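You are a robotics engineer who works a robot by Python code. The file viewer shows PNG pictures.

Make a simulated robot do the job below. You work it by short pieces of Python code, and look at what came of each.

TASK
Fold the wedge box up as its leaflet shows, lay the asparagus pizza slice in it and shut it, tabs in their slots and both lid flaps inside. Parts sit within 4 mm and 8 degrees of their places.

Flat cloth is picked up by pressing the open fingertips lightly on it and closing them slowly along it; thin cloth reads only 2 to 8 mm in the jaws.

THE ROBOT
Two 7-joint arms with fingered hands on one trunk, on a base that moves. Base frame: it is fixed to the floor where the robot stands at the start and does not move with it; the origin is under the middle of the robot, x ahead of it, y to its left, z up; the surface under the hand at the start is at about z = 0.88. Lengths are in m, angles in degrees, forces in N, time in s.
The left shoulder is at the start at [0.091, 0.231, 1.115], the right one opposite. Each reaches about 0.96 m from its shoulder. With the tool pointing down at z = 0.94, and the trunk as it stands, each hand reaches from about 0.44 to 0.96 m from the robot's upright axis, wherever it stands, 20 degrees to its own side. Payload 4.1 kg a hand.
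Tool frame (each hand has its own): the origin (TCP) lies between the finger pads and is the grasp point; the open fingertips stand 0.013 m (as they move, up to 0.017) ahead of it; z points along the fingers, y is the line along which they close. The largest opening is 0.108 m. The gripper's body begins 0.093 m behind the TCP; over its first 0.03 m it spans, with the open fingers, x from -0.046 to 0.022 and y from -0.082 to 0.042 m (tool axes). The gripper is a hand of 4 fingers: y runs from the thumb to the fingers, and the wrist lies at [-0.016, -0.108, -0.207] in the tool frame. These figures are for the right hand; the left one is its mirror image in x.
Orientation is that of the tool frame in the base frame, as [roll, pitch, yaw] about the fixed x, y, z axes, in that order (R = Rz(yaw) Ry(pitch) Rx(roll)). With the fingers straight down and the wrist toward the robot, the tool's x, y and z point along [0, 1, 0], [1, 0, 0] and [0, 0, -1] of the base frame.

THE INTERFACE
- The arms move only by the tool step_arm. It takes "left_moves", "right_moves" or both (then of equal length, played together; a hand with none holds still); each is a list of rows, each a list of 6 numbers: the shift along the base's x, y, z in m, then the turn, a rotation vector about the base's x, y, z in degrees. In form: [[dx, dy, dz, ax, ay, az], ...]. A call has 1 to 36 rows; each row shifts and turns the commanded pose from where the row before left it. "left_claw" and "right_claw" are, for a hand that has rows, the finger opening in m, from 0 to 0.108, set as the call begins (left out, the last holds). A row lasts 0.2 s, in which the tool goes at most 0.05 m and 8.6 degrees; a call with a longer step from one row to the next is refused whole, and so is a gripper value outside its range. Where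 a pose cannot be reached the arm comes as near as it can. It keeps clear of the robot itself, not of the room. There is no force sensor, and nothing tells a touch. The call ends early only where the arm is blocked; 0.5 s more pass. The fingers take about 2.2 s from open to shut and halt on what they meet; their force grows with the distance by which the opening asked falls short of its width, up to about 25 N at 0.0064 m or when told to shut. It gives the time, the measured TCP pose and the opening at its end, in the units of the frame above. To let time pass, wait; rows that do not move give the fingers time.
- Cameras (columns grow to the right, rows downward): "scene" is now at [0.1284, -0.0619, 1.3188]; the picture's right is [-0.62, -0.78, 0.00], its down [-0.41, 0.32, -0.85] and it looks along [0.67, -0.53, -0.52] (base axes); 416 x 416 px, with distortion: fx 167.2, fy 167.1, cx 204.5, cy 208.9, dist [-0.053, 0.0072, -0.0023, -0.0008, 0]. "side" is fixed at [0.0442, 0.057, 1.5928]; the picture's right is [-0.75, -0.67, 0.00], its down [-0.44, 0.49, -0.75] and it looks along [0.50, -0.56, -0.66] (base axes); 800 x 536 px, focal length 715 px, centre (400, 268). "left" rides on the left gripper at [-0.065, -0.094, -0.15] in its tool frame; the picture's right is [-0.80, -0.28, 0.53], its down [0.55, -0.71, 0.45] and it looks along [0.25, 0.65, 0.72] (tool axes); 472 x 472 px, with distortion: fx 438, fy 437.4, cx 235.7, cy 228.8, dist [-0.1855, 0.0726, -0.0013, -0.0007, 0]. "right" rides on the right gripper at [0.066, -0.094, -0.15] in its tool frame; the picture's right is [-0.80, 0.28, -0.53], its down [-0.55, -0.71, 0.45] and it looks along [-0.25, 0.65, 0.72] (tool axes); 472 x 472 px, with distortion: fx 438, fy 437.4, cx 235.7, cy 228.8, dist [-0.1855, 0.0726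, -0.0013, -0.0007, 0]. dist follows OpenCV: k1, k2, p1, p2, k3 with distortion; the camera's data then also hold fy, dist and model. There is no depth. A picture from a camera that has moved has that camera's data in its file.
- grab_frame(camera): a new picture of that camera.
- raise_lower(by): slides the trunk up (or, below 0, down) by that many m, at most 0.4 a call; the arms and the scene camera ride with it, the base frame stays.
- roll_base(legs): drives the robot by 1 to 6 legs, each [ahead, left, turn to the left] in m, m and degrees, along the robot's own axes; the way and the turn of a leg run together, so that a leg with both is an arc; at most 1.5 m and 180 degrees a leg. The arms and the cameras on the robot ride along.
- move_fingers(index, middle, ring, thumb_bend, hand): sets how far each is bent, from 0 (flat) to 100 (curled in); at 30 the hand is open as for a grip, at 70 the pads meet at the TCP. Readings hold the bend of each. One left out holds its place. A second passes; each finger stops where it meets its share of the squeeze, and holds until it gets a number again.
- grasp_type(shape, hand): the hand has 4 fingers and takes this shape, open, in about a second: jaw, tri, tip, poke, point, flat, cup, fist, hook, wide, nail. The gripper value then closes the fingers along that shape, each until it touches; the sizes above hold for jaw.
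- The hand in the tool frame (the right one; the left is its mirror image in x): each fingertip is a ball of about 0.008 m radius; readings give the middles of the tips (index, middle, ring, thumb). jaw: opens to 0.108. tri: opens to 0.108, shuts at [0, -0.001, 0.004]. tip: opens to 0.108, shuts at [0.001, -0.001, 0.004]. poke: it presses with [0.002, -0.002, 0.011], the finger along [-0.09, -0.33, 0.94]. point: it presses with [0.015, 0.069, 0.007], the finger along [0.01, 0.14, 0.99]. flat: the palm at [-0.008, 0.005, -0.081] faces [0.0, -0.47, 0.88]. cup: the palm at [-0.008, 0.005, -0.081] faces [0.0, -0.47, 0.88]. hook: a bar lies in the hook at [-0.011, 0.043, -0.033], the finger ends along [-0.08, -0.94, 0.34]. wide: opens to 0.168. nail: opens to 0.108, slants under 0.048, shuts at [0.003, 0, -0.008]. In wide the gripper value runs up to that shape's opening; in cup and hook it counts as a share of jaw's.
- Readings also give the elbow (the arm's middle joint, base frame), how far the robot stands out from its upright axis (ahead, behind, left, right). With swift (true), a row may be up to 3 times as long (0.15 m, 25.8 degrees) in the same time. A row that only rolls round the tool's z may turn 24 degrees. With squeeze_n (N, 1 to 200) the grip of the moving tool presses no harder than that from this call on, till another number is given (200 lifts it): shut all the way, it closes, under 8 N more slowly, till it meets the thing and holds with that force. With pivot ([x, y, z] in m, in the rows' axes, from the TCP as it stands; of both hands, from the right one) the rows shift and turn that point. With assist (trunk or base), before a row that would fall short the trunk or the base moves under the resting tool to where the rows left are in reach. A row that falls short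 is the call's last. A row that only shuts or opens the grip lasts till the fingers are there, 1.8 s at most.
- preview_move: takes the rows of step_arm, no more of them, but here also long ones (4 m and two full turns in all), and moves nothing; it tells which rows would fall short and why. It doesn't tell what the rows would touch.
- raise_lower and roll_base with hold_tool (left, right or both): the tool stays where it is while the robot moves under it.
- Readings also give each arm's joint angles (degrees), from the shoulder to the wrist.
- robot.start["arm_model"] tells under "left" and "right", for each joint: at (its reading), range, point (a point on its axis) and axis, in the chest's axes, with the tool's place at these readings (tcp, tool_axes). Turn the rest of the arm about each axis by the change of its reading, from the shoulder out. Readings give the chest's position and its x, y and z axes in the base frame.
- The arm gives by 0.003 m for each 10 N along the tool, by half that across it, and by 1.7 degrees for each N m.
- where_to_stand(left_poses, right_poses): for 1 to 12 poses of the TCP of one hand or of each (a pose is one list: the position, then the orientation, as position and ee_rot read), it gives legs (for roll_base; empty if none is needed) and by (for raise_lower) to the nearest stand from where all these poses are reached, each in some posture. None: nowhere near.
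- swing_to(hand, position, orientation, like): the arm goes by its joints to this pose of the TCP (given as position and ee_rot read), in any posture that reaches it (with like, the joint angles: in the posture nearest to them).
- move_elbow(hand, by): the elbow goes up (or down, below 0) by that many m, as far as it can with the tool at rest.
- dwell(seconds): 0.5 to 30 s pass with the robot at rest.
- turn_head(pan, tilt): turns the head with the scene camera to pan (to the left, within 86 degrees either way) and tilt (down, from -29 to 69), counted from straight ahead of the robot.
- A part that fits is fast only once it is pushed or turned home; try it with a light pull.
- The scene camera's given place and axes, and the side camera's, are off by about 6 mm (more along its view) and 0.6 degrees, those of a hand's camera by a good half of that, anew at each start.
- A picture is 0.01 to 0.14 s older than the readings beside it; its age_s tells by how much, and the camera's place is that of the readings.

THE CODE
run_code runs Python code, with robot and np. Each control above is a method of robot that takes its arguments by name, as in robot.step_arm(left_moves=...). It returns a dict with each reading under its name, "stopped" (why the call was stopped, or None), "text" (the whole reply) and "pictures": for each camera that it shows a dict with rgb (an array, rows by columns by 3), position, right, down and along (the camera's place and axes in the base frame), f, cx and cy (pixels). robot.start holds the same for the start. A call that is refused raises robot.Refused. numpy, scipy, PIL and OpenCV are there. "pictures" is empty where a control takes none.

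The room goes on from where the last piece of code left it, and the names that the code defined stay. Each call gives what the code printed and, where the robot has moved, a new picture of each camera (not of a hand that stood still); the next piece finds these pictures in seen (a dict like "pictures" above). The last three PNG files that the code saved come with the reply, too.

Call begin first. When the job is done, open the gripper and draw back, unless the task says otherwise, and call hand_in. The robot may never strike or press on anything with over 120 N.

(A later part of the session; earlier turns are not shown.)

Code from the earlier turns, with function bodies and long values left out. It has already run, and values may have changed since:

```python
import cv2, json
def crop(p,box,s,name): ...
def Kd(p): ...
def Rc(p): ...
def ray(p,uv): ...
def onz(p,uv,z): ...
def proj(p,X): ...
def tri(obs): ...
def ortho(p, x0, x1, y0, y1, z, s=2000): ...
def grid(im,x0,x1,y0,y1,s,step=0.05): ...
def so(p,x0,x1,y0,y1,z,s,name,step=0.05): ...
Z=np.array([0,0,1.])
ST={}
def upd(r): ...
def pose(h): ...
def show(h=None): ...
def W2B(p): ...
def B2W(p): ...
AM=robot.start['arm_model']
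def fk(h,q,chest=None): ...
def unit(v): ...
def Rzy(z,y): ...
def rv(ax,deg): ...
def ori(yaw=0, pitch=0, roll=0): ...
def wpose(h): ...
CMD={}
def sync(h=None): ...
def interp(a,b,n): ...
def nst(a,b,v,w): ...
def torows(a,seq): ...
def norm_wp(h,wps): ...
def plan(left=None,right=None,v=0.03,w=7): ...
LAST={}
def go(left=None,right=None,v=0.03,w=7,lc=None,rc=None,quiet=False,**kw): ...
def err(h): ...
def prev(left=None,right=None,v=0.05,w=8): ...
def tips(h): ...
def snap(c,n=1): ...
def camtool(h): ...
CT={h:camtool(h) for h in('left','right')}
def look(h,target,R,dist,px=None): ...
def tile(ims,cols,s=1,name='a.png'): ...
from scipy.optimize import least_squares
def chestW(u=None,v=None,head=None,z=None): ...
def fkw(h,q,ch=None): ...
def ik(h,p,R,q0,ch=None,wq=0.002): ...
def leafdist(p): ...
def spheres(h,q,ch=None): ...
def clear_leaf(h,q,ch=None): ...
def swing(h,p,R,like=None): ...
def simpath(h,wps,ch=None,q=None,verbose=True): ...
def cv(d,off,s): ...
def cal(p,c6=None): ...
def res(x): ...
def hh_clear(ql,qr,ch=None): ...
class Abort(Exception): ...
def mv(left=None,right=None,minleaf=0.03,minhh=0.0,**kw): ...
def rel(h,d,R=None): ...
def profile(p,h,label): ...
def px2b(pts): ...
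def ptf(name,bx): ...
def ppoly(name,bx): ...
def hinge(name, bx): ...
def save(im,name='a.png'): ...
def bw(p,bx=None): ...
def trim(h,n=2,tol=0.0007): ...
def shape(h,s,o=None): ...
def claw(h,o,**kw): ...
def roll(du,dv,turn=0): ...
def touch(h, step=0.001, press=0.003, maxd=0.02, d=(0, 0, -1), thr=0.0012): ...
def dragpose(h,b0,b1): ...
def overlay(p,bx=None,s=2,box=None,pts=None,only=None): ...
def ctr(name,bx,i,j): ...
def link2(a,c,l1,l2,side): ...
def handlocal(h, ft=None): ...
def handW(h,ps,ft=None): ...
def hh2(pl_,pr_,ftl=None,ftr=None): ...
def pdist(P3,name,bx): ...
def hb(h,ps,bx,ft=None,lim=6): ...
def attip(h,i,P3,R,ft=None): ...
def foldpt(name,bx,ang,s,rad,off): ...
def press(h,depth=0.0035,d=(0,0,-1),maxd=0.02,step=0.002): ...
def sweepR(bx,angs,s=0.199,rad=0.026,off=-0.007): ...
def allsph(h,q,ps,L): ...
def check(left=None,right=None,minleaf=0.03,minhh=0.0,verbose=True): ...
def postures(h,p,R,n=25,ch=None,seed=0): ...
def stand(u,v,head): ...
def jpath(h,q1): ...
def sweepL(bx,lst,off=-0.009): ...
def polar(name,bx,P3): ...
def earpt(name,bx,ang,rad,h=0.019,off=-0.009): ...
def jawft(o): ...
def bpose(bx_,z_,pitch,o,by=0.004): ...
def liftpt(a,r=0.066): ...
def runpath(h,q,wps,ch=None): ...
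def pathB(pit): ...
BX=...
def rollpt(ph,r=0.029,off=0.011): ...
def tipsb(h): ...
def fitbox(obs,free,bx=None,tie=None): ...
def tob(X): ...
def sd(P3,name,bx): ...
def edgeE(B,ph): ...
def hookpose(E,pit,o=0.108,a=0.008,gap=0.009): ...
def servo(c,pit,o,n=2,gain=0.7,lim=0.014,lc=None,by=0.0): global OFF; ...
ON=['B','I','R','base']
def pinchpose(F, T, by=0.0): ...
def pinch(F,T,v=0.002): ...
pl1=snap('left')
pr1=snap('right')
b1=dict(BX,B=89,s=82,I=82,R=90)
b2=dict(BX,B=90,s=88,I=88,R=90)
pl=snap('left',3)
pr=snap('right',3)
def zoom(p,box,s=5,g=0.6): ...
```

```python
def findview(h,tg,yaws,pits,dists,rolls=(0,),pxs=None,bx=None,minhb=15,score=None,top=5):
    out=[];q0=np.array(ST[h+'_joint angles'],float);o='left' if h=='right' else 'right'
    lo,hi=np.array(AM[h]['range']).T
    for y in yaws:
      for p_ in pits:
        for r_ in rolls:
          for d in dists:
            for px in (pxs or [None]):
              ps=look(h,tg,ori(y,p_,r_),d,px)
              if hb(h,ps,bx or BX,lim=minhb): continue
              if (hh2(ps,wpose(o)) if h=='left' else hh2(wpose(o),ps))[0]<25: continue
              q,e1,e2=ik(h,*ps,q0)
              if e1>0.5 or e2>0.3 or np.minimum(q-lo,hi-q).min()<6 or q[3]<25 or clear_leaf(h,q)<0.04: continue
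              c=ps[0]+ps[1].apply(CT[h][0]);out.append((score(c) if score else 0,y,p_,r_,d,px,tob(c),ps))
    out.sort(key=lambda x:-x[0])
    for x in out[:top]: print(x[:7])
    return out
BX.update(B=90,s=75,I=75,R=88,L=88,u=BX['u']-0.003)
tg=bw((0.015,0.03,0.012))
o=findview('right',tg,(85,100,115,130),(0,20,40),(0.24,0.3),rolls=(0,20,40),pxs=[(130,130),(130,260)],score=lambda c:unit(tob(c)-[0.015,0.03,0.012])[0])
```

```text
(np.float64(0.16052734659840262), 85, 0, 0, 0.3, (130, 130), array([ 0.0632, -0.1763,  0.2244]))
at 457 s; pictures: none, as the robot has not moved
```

```python
BX=fitbox([(pl,'B',2,(385,204)),(pl,'B',1,(409,248)),(pl,'R',2,(388,197))],['u','v'],BX)
print(tipsb('left')[[0,1,3]].round(4).tolist())
pinch((0.031,0.020),(-0.012,0.013))
pinch((0.029,0.0175),(-0.012,0.009))
pinch((0.022,0.015),(-0.012,0.009))
err('left');print(ST['left_bend'],ST['left_fingertips'])
pl=snap('left',2);pr=snap('right',2)
tile([zoom(pr,(0,40,190,230),4),zoom(pl,(260,130,450,320),4)],2)
```

```text
{'u': 0.1969, 'v': 0.1608} res [ 1.6  0.5 -0.1 -1.  -1.5  0.4]
[[0.0267, -0.0213, 0.0202], [0.0269, -0.0042, 0.0209], [-0.0066, -0.0136, 0.0218]]
o 0.028 pit 9 tips [[0.0301, 0.0201], [0.0304, 0.0219], [-0.008, 0.0165]] open 0.0277
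o 0.026 pit 12 tips [[0.0304, 0.0172], [0.0303, 0.0167], [-0.0096, 0.0091]] open 0.0275
o 0.019 pit 10 tips [[0.0258, 0.0158], [0.0255, 0.0165], [-0.0067, 0.0108]] open 0.0179
left at [0.2023 0.1478 0.8966] err mm [ 3.5 -2.2  0.4] deg [-0.3  0.1  0.3] bend [63.0, 63.0, 64.0, 64.0] elb [-0.12  0.46  1.2 ] q [  92   25 -103   91   37  -45   92]
[63.0, 63.0, 64.0, 64.0] [[-0.0088, 0.0172, 0.0039], [0.01, 0.0171, 0.0031], [0.0273, 0.0159, 0.0001], [-0.0001, -0.0156, 0.0031]]
at 463 s; pictures: scene, left, side, a.png
```

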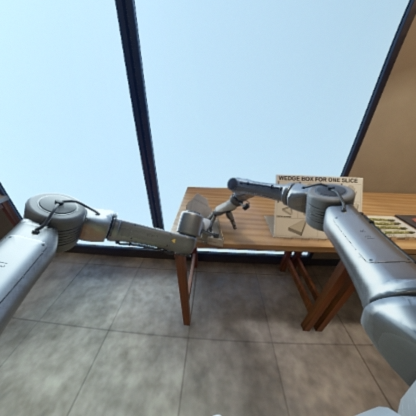

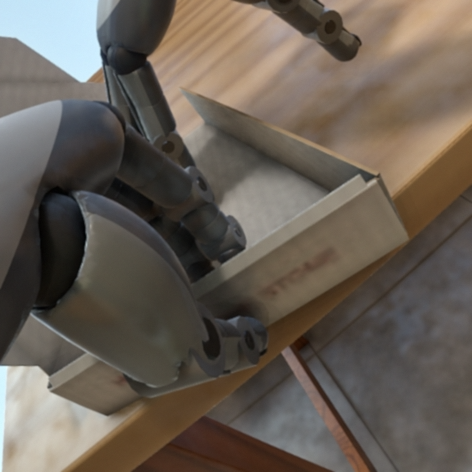

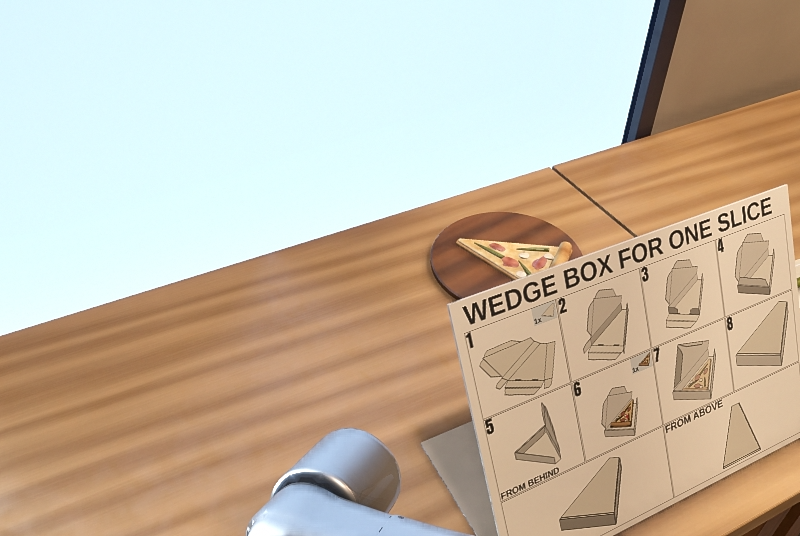

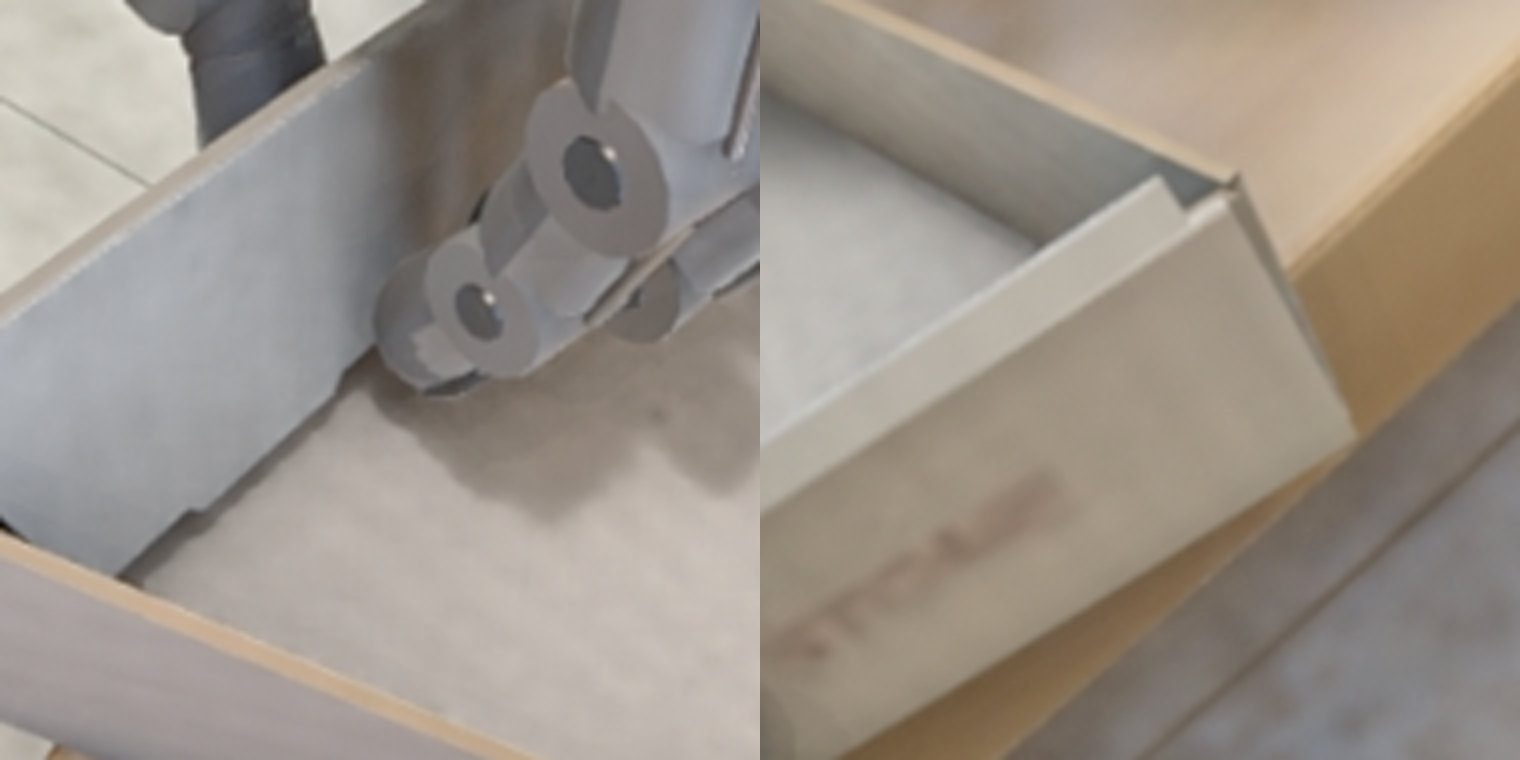

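```python
pinch((0.018,0.014),(-0.011,0.009));print(ST['left_fingertips'])
pr1=snap('right',2)
pinch((0.0135,0.0135),(-0.0095,0.0095));print(ST['left_fingertips'])
err('left');print(ST['left_bend'])
pl=snap('left',2);pr=snap('right',2)
tile([zoom(pr1,(0,40,170,210),3.2),zoom(pr,(0,40,170,210),3.2),zoom(pl,(270,130,440,300),3.2)],3)
```

```text
o 0.013 pit 10 tips [[0.0183, 0.0146], [0.0188, 0.015], [-0.0051, 0.013]] open 0.0128
[[-0.008, 0.0126, 0.0045], [0.0104, 0.0133, 0.0041], [0.0274, 0.0136, 0.0002], [-0.0008, -0.0107, 0.002]]
o 0.007 pit 10 tips [[0.0149, 0.0145], [0.0156, 0.0139], [-0.0029, 0.0129]] open 0.0089
[[-0.0079, 0.0101, 0.0037], [0.0101, 0.0107, 0.0044], [0.0269, 0.011, -0.0004], [-0.0015, -0.0077, 0.0022]]
left at [0.1983 0.1473 0.8964] err mm [ 2.4 -3.3  0.7] deg [-0.2  0.1  0.1] bend [69.0, 68.0, 68.0, 68.0] elb [-0.12  0.46  1.2 ] q [  91   26 -103   91   36  -46   92]
[69.0, 68.0, 68.0, 68.0]
at 466 s; pictures: scene, left, side, a.png
```

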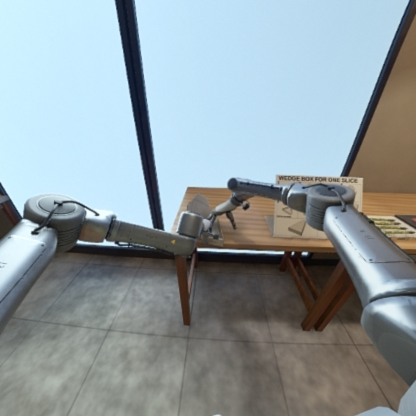

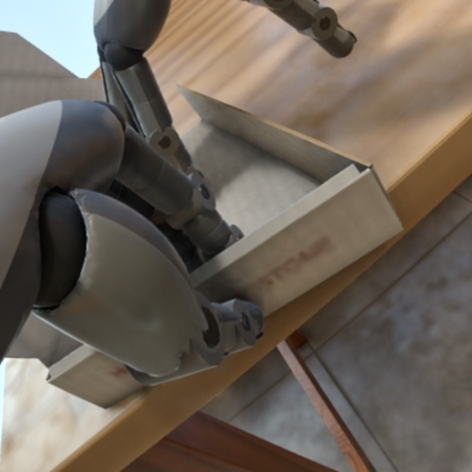

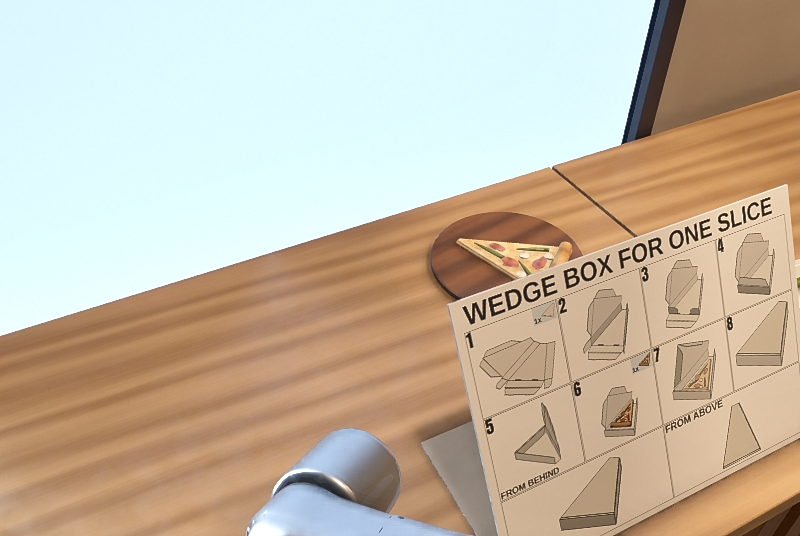

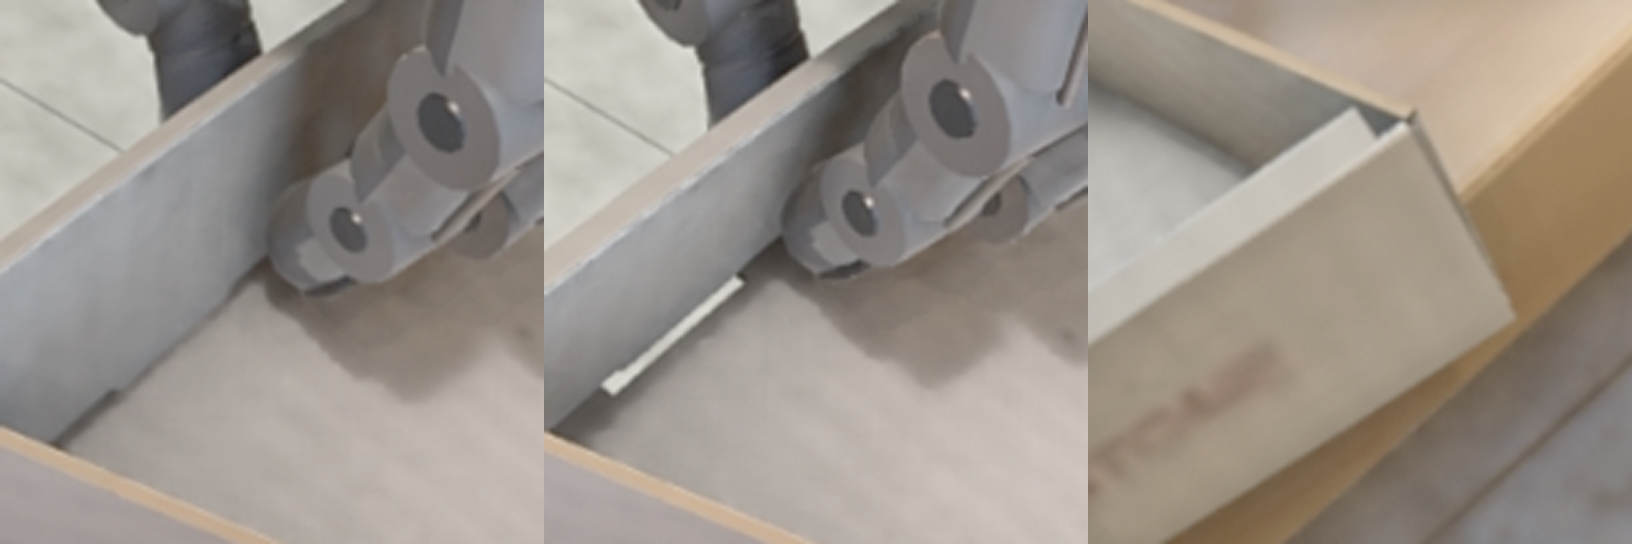

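```python
go(left=rel('left',(0,0,-0.002)),v=0.001)
pr1=snap('right',2)
for o in(0.013,0.02,0.03):
    go(left=(None,None),lc=o,quiet=True);upd(robot.dwell(seconds=0.5))
    if o==0.013: pr2=snap('right',2)
upd(robot.dwell(seconds=1.5));pr=snap('right',2);pl=snap('left')
tile([zoom(pr1,(0,40,170,210),3.2),zoom(pr2,(0,40,170,210),3.2),zoom(pr,(0,40,170,210),3.2)],3)
```

```text
left at [0.1985 0.1474 0.8961] err mm [ 2.6 -3.3  2.4] deg [-0.2 -0.1  0.2] bend [69.0, 68.0, 68.0, 67.0] elb [-0.12  0.46  1.2 ] q [  91   26 -103   91   36  -46   92]
at 473 s; pictures: scene, left, side, a.png
```

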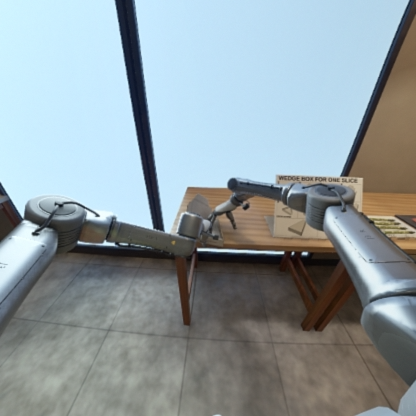

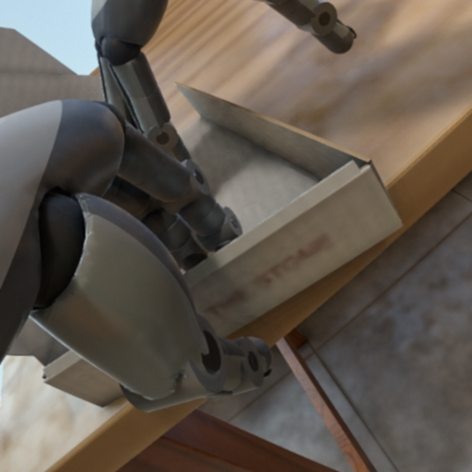

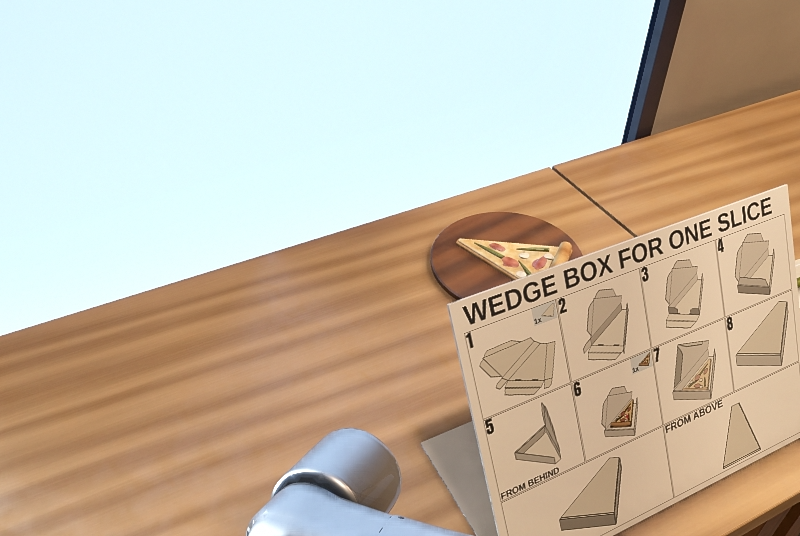

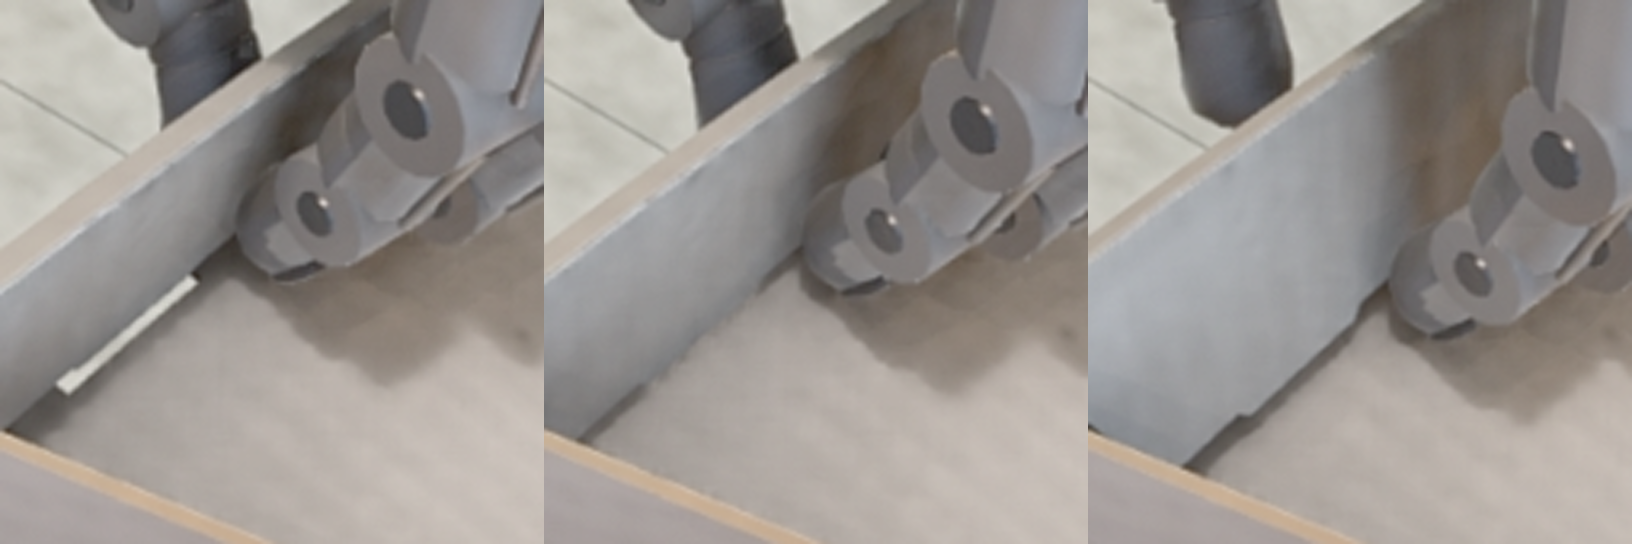

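```python
BX.update(B=90,s=70,I=70,R=89,L=88,lid=-6)
def pinch(F,T,v=0.002,by=0.0):
    ps,o,pit=pinchpose(F,T,by);go(left=ps,lc=float(max(o,0)),v=v,w=2,quiet=True);upd(robot.dwell(seconds=0.5))
    t=tipsb('left');print('o %.3f pit %.0f'%(o,pit),'tips',t[[0,1,3]][:,[0,2]].round(4).tolist(),'open',ST['left_opening'])
ps,o,pit=pinchpose((0.036,0.018),(-0.013,0.009),0.02);print(hb('left',ps,BX,ft=jawft(o),lim=12),hh2(ps,wpose('right')))
pinch((0.039,0.020),(-0.013,0.010),by=0.0)
pinch((0.039,0.020),(-0.013,0.010),by=0.02)
pinch((0.029,0.017),(-0.011,0.009),by=0.02)
pinch((0.021,0.015),(-0.010,0.009),by=0.02)
pinch((0.017,0.0145),(-0.009,0.0095),by=0.02)
pr1=snap('right',2)
mv(right=rel('right',(0,0,0.012)),v=0.004,quiet=True);mv(right=[rel('right',(0,-0.005,0.06)),rel('right',(-0.04,-0.08,0.10))])
B1=dict(BX,u=0.245,v=0.155,yaw=-8)
w=dragpose('left',BX,B1);mv(left=[(CMD['left'][0]+[0,0,0.0015],None),(w[0]+[0,0,0.0015],w[1]),w],v=0.005,w=1.5);BX=B1
pl=snap('left');pr=snap('right');b2=dict(BX,s=88,I=88)
tile([zoom(pr1,(0,40,170,210),4),overlay(pr,b2,1.5,only=ON),overlay(pl,b2,1.5,only=ON)],3,0.85)
```

```text
{'base': {'ttip': 8, 'f1tip': 10, 'f0tip': 10}, 'B': {'ttip': 5, 'td': 10}, 'I': {'f1tip': 3, 'f0tip': 3, 'f2tip': 5}} (34, 'f1p', 'f0p')
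o 0.037 pit 11 tips [[0.0406, 0.0188], [0.0404, 0.0201], [-0.0118, 0.011]] open 0.0371
o 0.037 pit 11 tips [[0.0406, 0.0181], [0.0403, 0.0194], [-0.0119, 0.0103]] open 0.0371
o 0.025 pit 11 tips [[0.0328, 0.0176], [0.0326, 0.0175], [-0.0069, 0.0112]] open 0.0263
o 0.016 pit 11 tips [[0.0274, 0.0145], [0.0263, 0.0132], [-0.0054, 0.0117]] open 0.0219
o 0.010 pit 11 tips [[0.0172, 0.016], [0.0173, 0.0155], [-0.005, 0.0124]] open 0.0081
right at [ 0.2537 -0.0057  1.0088] err mm [-0.6  1.3  2.7] deg [-0.  -0.2 -0.2] bend [31.0, 30.0, 30.0, 32.0] elb [-0.04 -0.27  1.27] q [ 92  63 -87  78 126 -60 -45]
left at [0.25   0.1625 0.8964] err mm [ 0.4 -1.9  0.2] deg [-0.3  0.   0.1] bend [66.0, 66.0, 66.0, 66.0] elb [-0.12  0.44  1.19] q [  91   22 -103   80   40  -43   90]
at 491 s; pictures: scene, right, left, side, a.png
```

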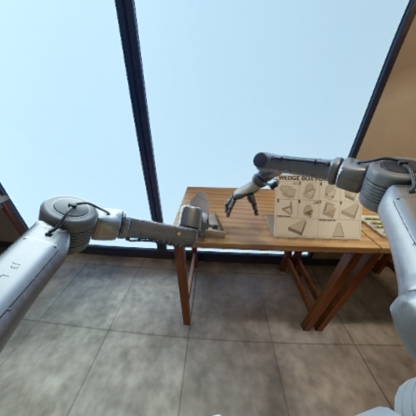

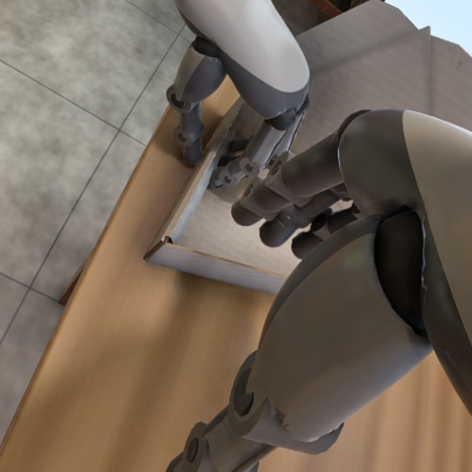

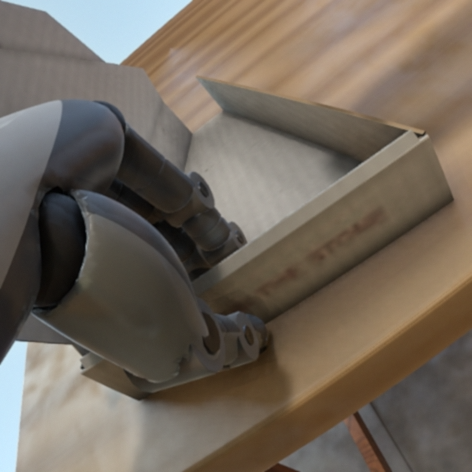

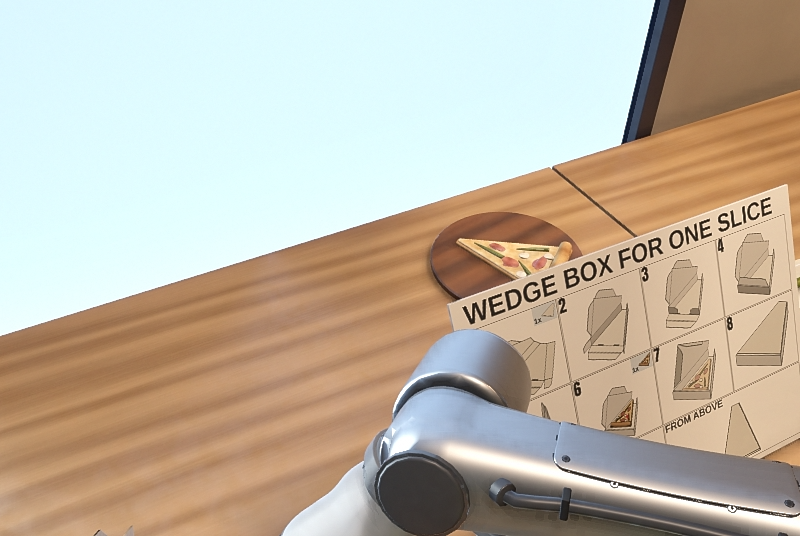

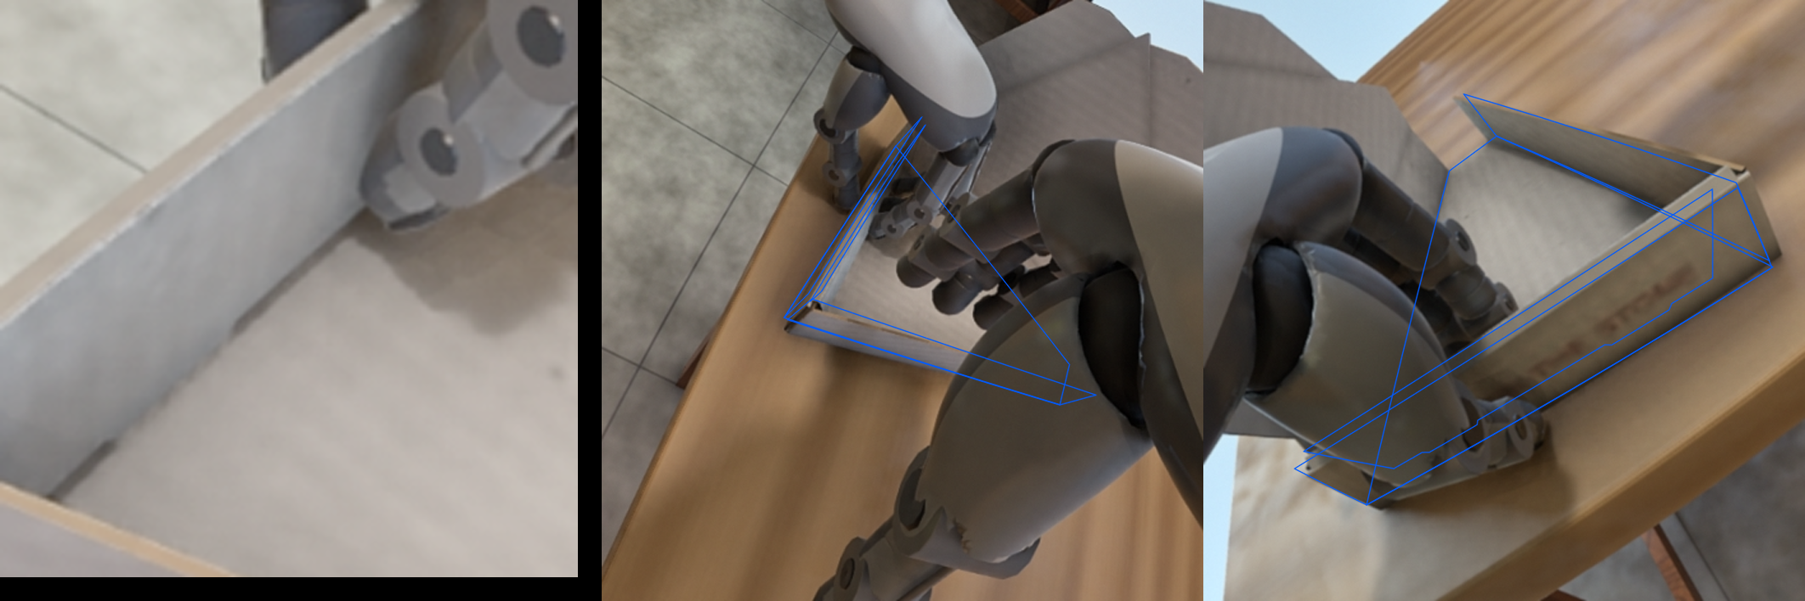

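```python
BX=fitbox([(pl,'B',2,(430,137)),(pl,'B',1,(453,199)),(pl,'I',1,(413,131)),(pl,'R',1,(196,76)),(pl,'B',0,(137,400)),(pr,'B',1,(143,259)),(pr,'B',2,(162,242)),(pr,'I',1,(170,240))],['u','v','yaw','B','s','R'],dict(BX,s=85,I=85),tie=True)
mv(right=rel('right',(-0.03,-0.02,0)),quiet=True)
shape('right','poke');upd(robot.dwell(seconds=1));FP=np.array(ST['right_fingertips']);print(FP)
Rr=ori(72,19)
def pokeat(bx_,by,z): return attip('right',0,bw((bx_,by,z)),Rr,FP)
w=pokeat(0.005,-0.055,0.048);print(hb('right',w,BX,lim=15),hh2(wpose('left'),w))
mv(right=[pokeat(0.005,-0.065,0.10),pokeat(0.005,-0.055,0.060)],v=0.015);trim('right')
pl=snap('left',2);pr=snap('right',2)
print(tipsb('right')[0])
tile([overlay(pr,BX,3,(40,180,290,430),only=['B','s','I','sl2']),overlay(pl,BX,3,(222,60,472,310),only=['B','s'])],2)
```

```text
{'u': 0.2433, 'v': 0.1485, 'yaw': -5.0708, 'B': 88.4079, 's': 78.3997, 'R': 91.937} res [ 0.8 -4.   1.6 -3.3 -3.2  2.6  2.2  2.1  0.5 -0.2 -0.3 -0.6 -1.5 -2.2  1.  -3.1]
[[ 0.0016  0.0011  0.0035]
 [-0.01   -0.0042 -0.0514]
 [-0.0272 -0.0077 -0.0608]
 [ 0.0056 -0.0025 -0.0448]]
{'eR': {'f0tip': 8, 'f0d': 13}, 'B': {'f0tip': 5, 'f0d': 10}, 'I': {'f0tip': 3, 'f0d': 8}} (27, 'f0p', 'f1p')
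right at [0.2449 0.0886 0.9439] err mm [ 0.7 -2.1  0.9] deg [-0.2  0.3 -0.2] bend [71.0, 93.0, 95.0, 100.0] elb [-0.04 -0.29  1.21] q [ 80  64 -84  91 128 -26 -38]
[ 0.0062 -0.0543  0.0588]
at 499 s; pictures: scene, right, side, a.png
```

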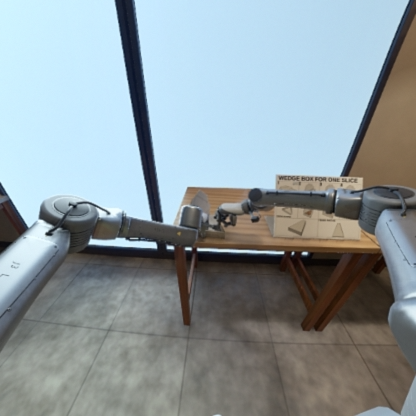

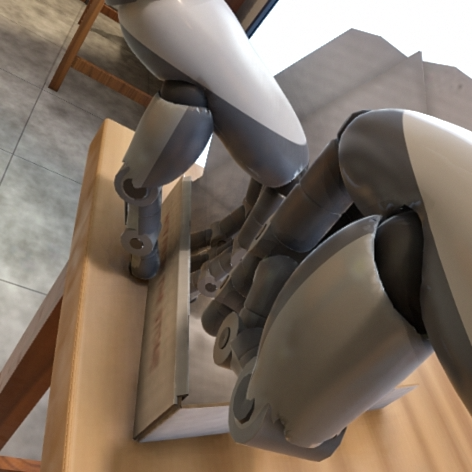

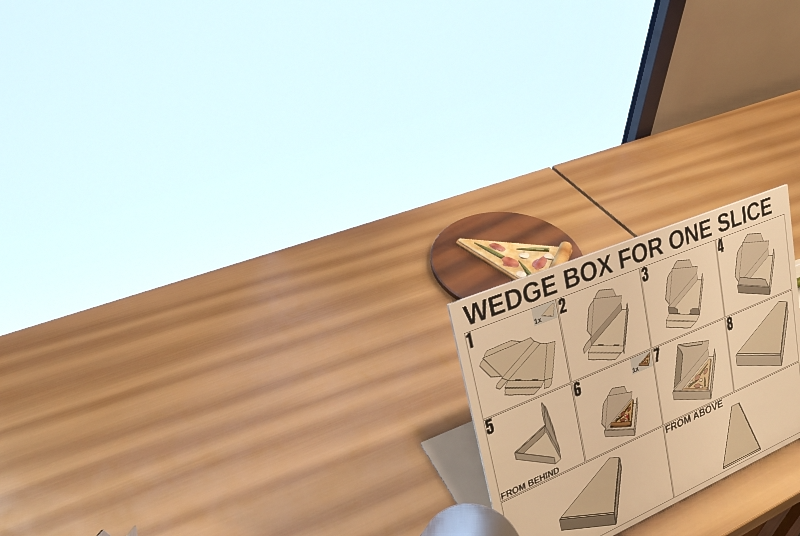

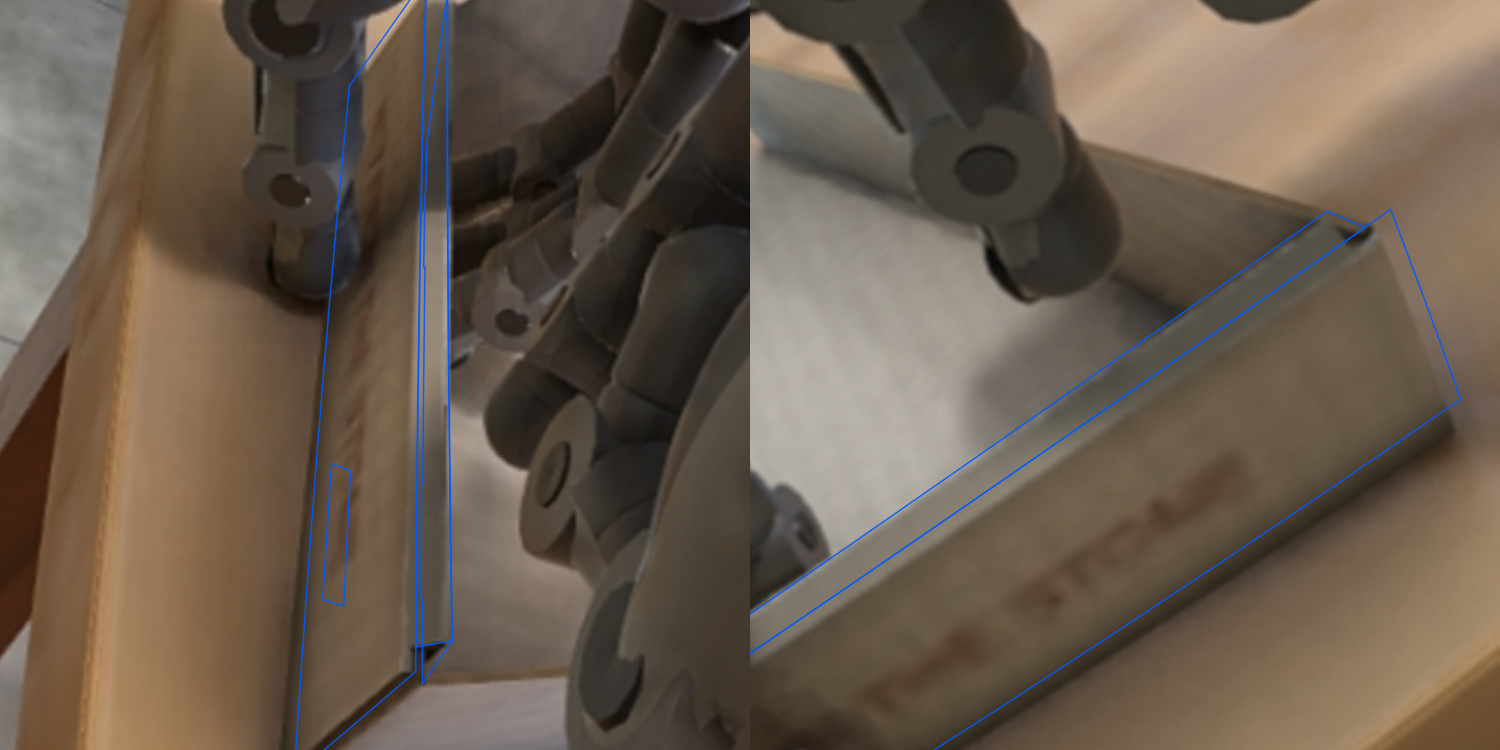

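```python
go(left=(None,None),lc=0.006,quiet=True);upd(robot.dwell(seconds=0.8));print(ST['left_opening'],tipsb('left')[[0,1,3]].round(4).tolist())
go(right=pokeat(0.0028,-0.055,0.053),v=0.003);print(tipsb('right')[0])
for z in(0.051,0.049,0.047,0.045,0.043,0.041):
    go(right=pokeat(0.0028,-0.055,z),v=0.002,quiet=True);print(z,tipsb('right')[0],((wpose('right')[0]-CMD['right'][0])*1000).round(1),ST['right_fingertips'][0])
pl=snap('left',2);pr=snap('right',2)
tile([zoom(pr,(100,260,290,450),4),zoom(pl,(282,70,472,260),4)],2)
```

```text
0.0085 [[0.0163, 0.005, 0.0135], [0.017, 0.0243, 0.0132], [-0.0037, 0.0131, 0.0105]]
right at [0.2415 0.0901 0.935 ] err mm [-0.5 -0.8 -1. ] deg [ 0.4 -0.1 -0.1] bend [71.0, 93.0, 95.0, 100.0] elb [-0.04 -0.29  1.21] q [ 80  64 -86  91 129 -24 -40]
[ 0.0023 -0.0558  0.0521]
0.051 [ 0.0038 -0.0557  0.0503] [ 0.9 -0.8 -0.8] [0.0016, 0.0011, 0.0035]
0.049 [ 0.0034 -0.0549  0.0475] [ 0.6 -0.  -1.6] [0.0016, 0.0011, 0.0035]
0.047 [ 0.0039 -0.0567  0.0464] [ 0.9 -1.8 -0.7] [0.0016, 0.0011, 0.0035]
0.045 [ 0.0044 -0.0557  0.0426] [ 1.5 -0.8 -2.5] [0.0016, 0.0011, 0.0035]
0.043 [ 0.005  -0.0557  0.0429] [ 2.1 -0.9 -0.2] [0.0016, 0.0011, 0.0035]
0.041 [ 0.005  -0.0558  0.0427] [ 2.1 -1.   1.6] [0.0016, 0.0011, 0.0035]
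at 505 s; pictures: scene, right, left, side, a.png
```

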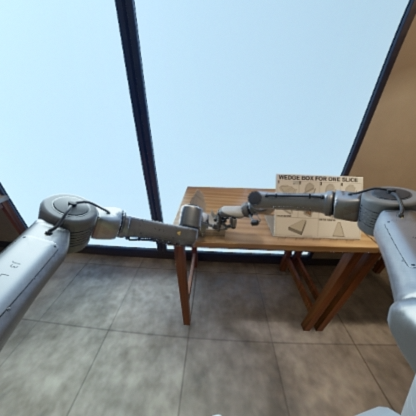

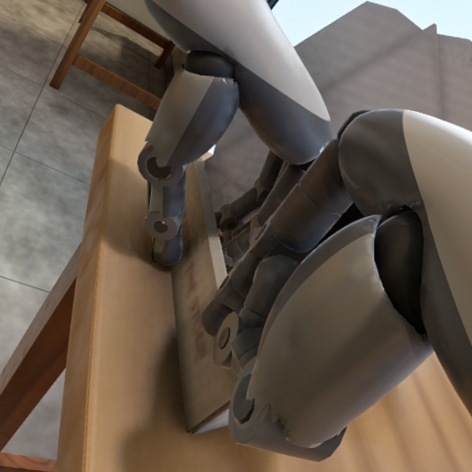

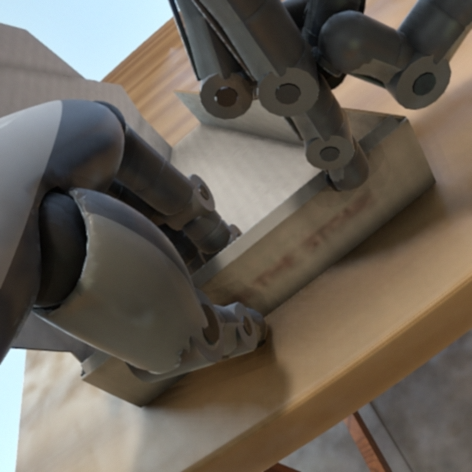

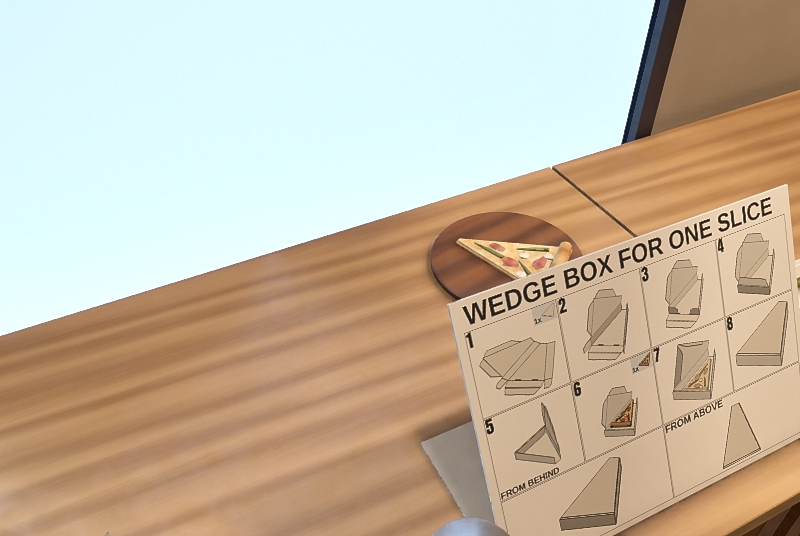

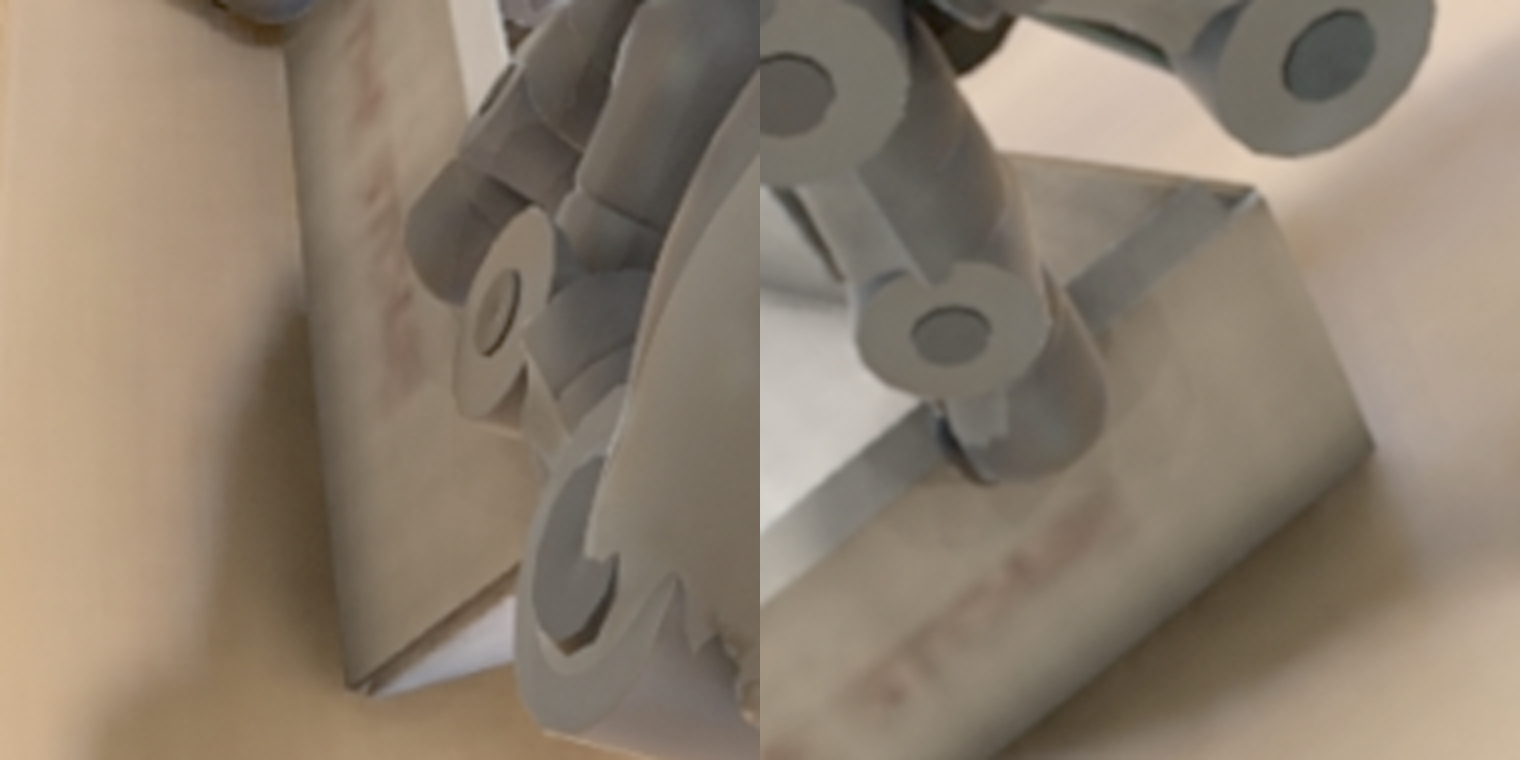

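```python
go(right=pokeat(0.004,-0.055,0.058),v=0.003);upd(robot.dwell(seconds=0.5))
pl=snap('left',2);pr=snap('right',2)
tile([overlay(pr,BX,3,(90,170,340,460),only=['B','s']),overlay(pl,BX,3,(222,60,472,350),only=['B','s'])],2)
```

```text
right at [0.2439 0.0903 0.9379] err mm [ 0.7 -0.5 -3.1] deg [ 0.4 -0.1 -0.2] bend [71.0, 93.0, 95.0, 100.0] elb [-0.05 -0.29  1.21] q [ 80  64 -84  91 128 -25 -39]
at 507 s; pictures: scene, right, side, a.png
```

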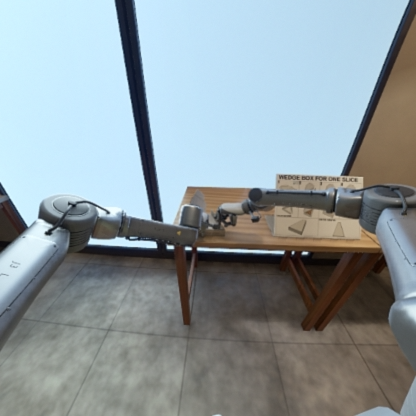

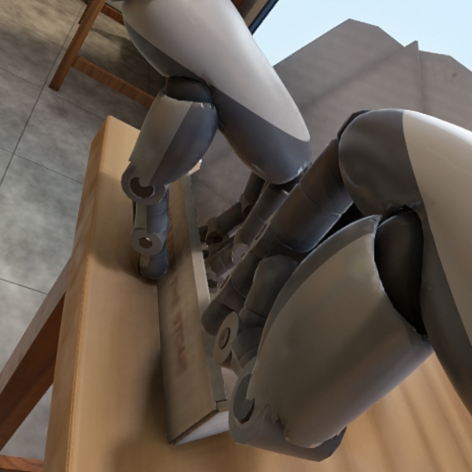

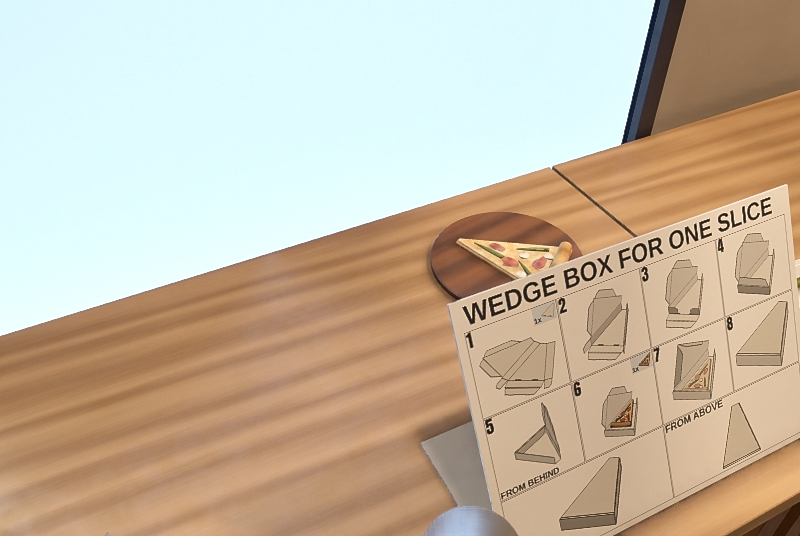

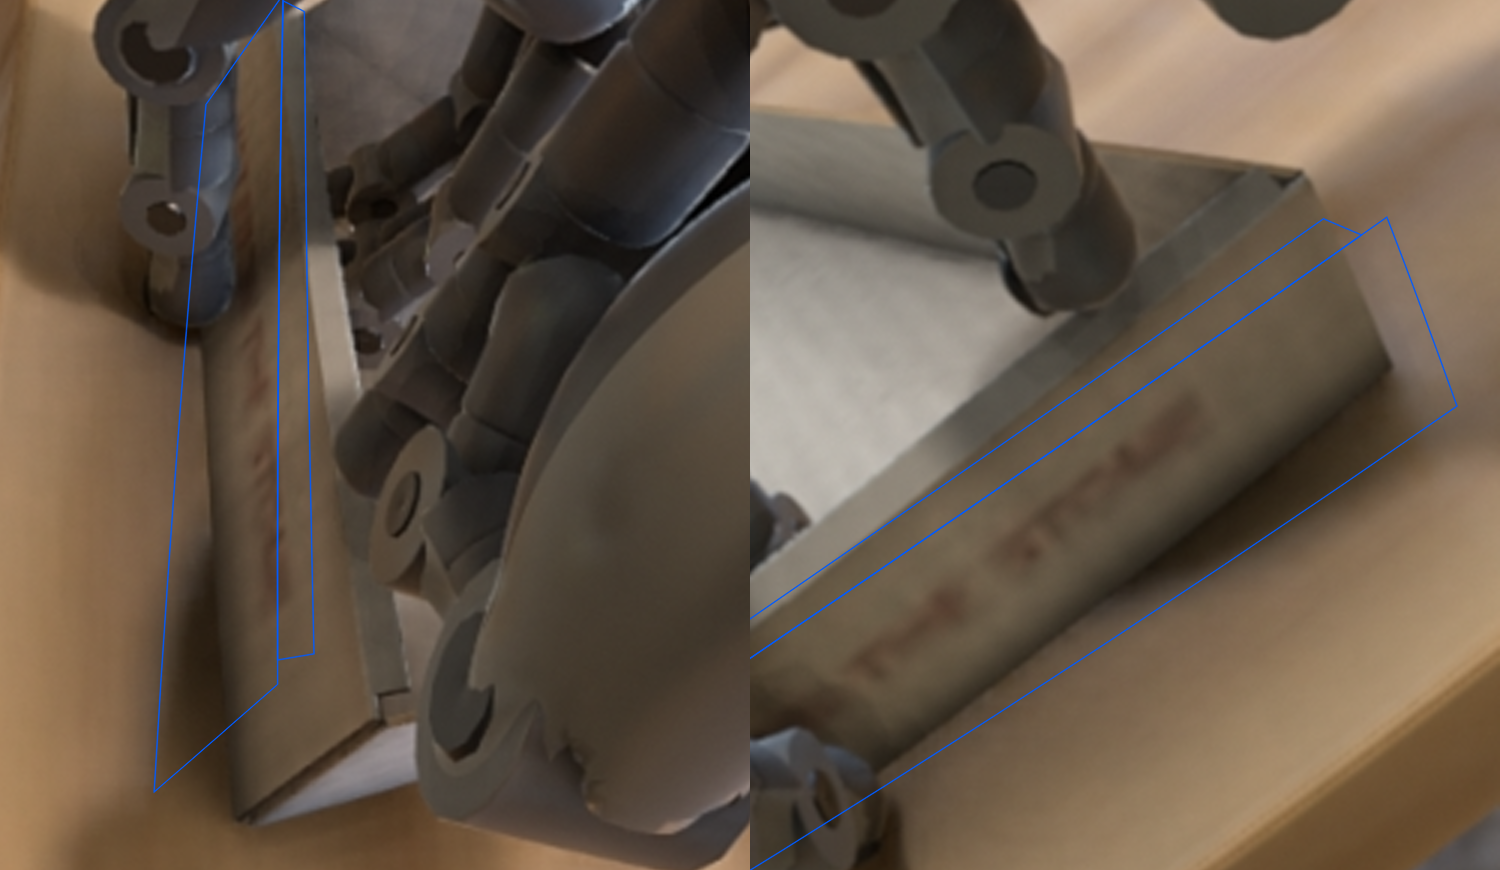

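```python
TH=0.0018
def ppt(n,i,b):
    if isinstance(i,str):
        R,t=ptf(n,b);return ppoly(n,b)[int(i[1:])]-R[:,2]*TH
    return ppoly(n,b)[i] if np.isscalar(i) else ctr(n,b,*i)
def fitbox(obs,free,bx=None,tie=None):
    bx=dict(bx or BX)
    def mk(x):
        b=dict(bx);b.update(zip(free,[float(v) for v in x]))
        if tie=='sum': b['I']=270-b['B']-b['s']
        elif tie: b['I']=b['s']
        return b
    def f(x):
        b=mk(x);return np.concatenate([proj(cal(p),ppt(n,i,b))[0]-np.array(uv) for p,n,i,uv in obs])
    s=least_squares(f,[bx.get(k,0) for k in free],x_scale=[0.002 if k in('u','v','z') else 1 for k in free]);bx=mk(np.round(s.x,4));print({k:bx[k] for k in free},'res',np.round(s.fun,1));return bx
BX=fitbox([(pr,'B','o1',(169,443)),(pr,'B','o2',(215,409)),(pr,'s','o2',(226,399)),(pl,'B','o2',(406,118.7)),(pl,'B','o1',(435.5,182)),(pl,'s','o2',(391,116.5)),(pl,'B','o0',(143,406)),(pl,'R',1,(176,92))],['u','v','yaw','B','s','z'],BX,tie='sum')
print(tob(tri([(cal(pr),(226,399)),(cal(pl),(391,116.5))])[0]),tob(tri([(cal(pr),(215,409)),(cal(pl),(406,118.7))])[0]),tob(tri([(cal(pr),(169,443)),(cal(pl),(435.5,182))])[0]))
print(tipsb('right')[0],tipsb('left'))
```

```text
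{'u': 0.2517, 'v': 0.1479, 'yaw': 0.9686, 'B': 90.7929, 's': 98.1824, 'z': 0.8776} res [-0.1 -1.  -0.4  0.2  1.6 -0.3  3.6 -0.4  1.2 -2.2 -3.6  2.6 -0.1 -0.3  0.9  1.1]
[ 0.0038 -0.0818  0.0387] [-0.0002 -0.0855  0.0359] [-0.0006 -0.0858 -0.002 ]
[-0.0095 -0.0547  0.0572] [[ 0.0101  0.0037  0.0157]
 [ 0.0104  0.0221  0.0155]
 [ 0.0117  0.039   0.0198]
 [-0.0103  0.0137  0.0132]]
at 507 s; pictures: none, as the robot has not moved
```

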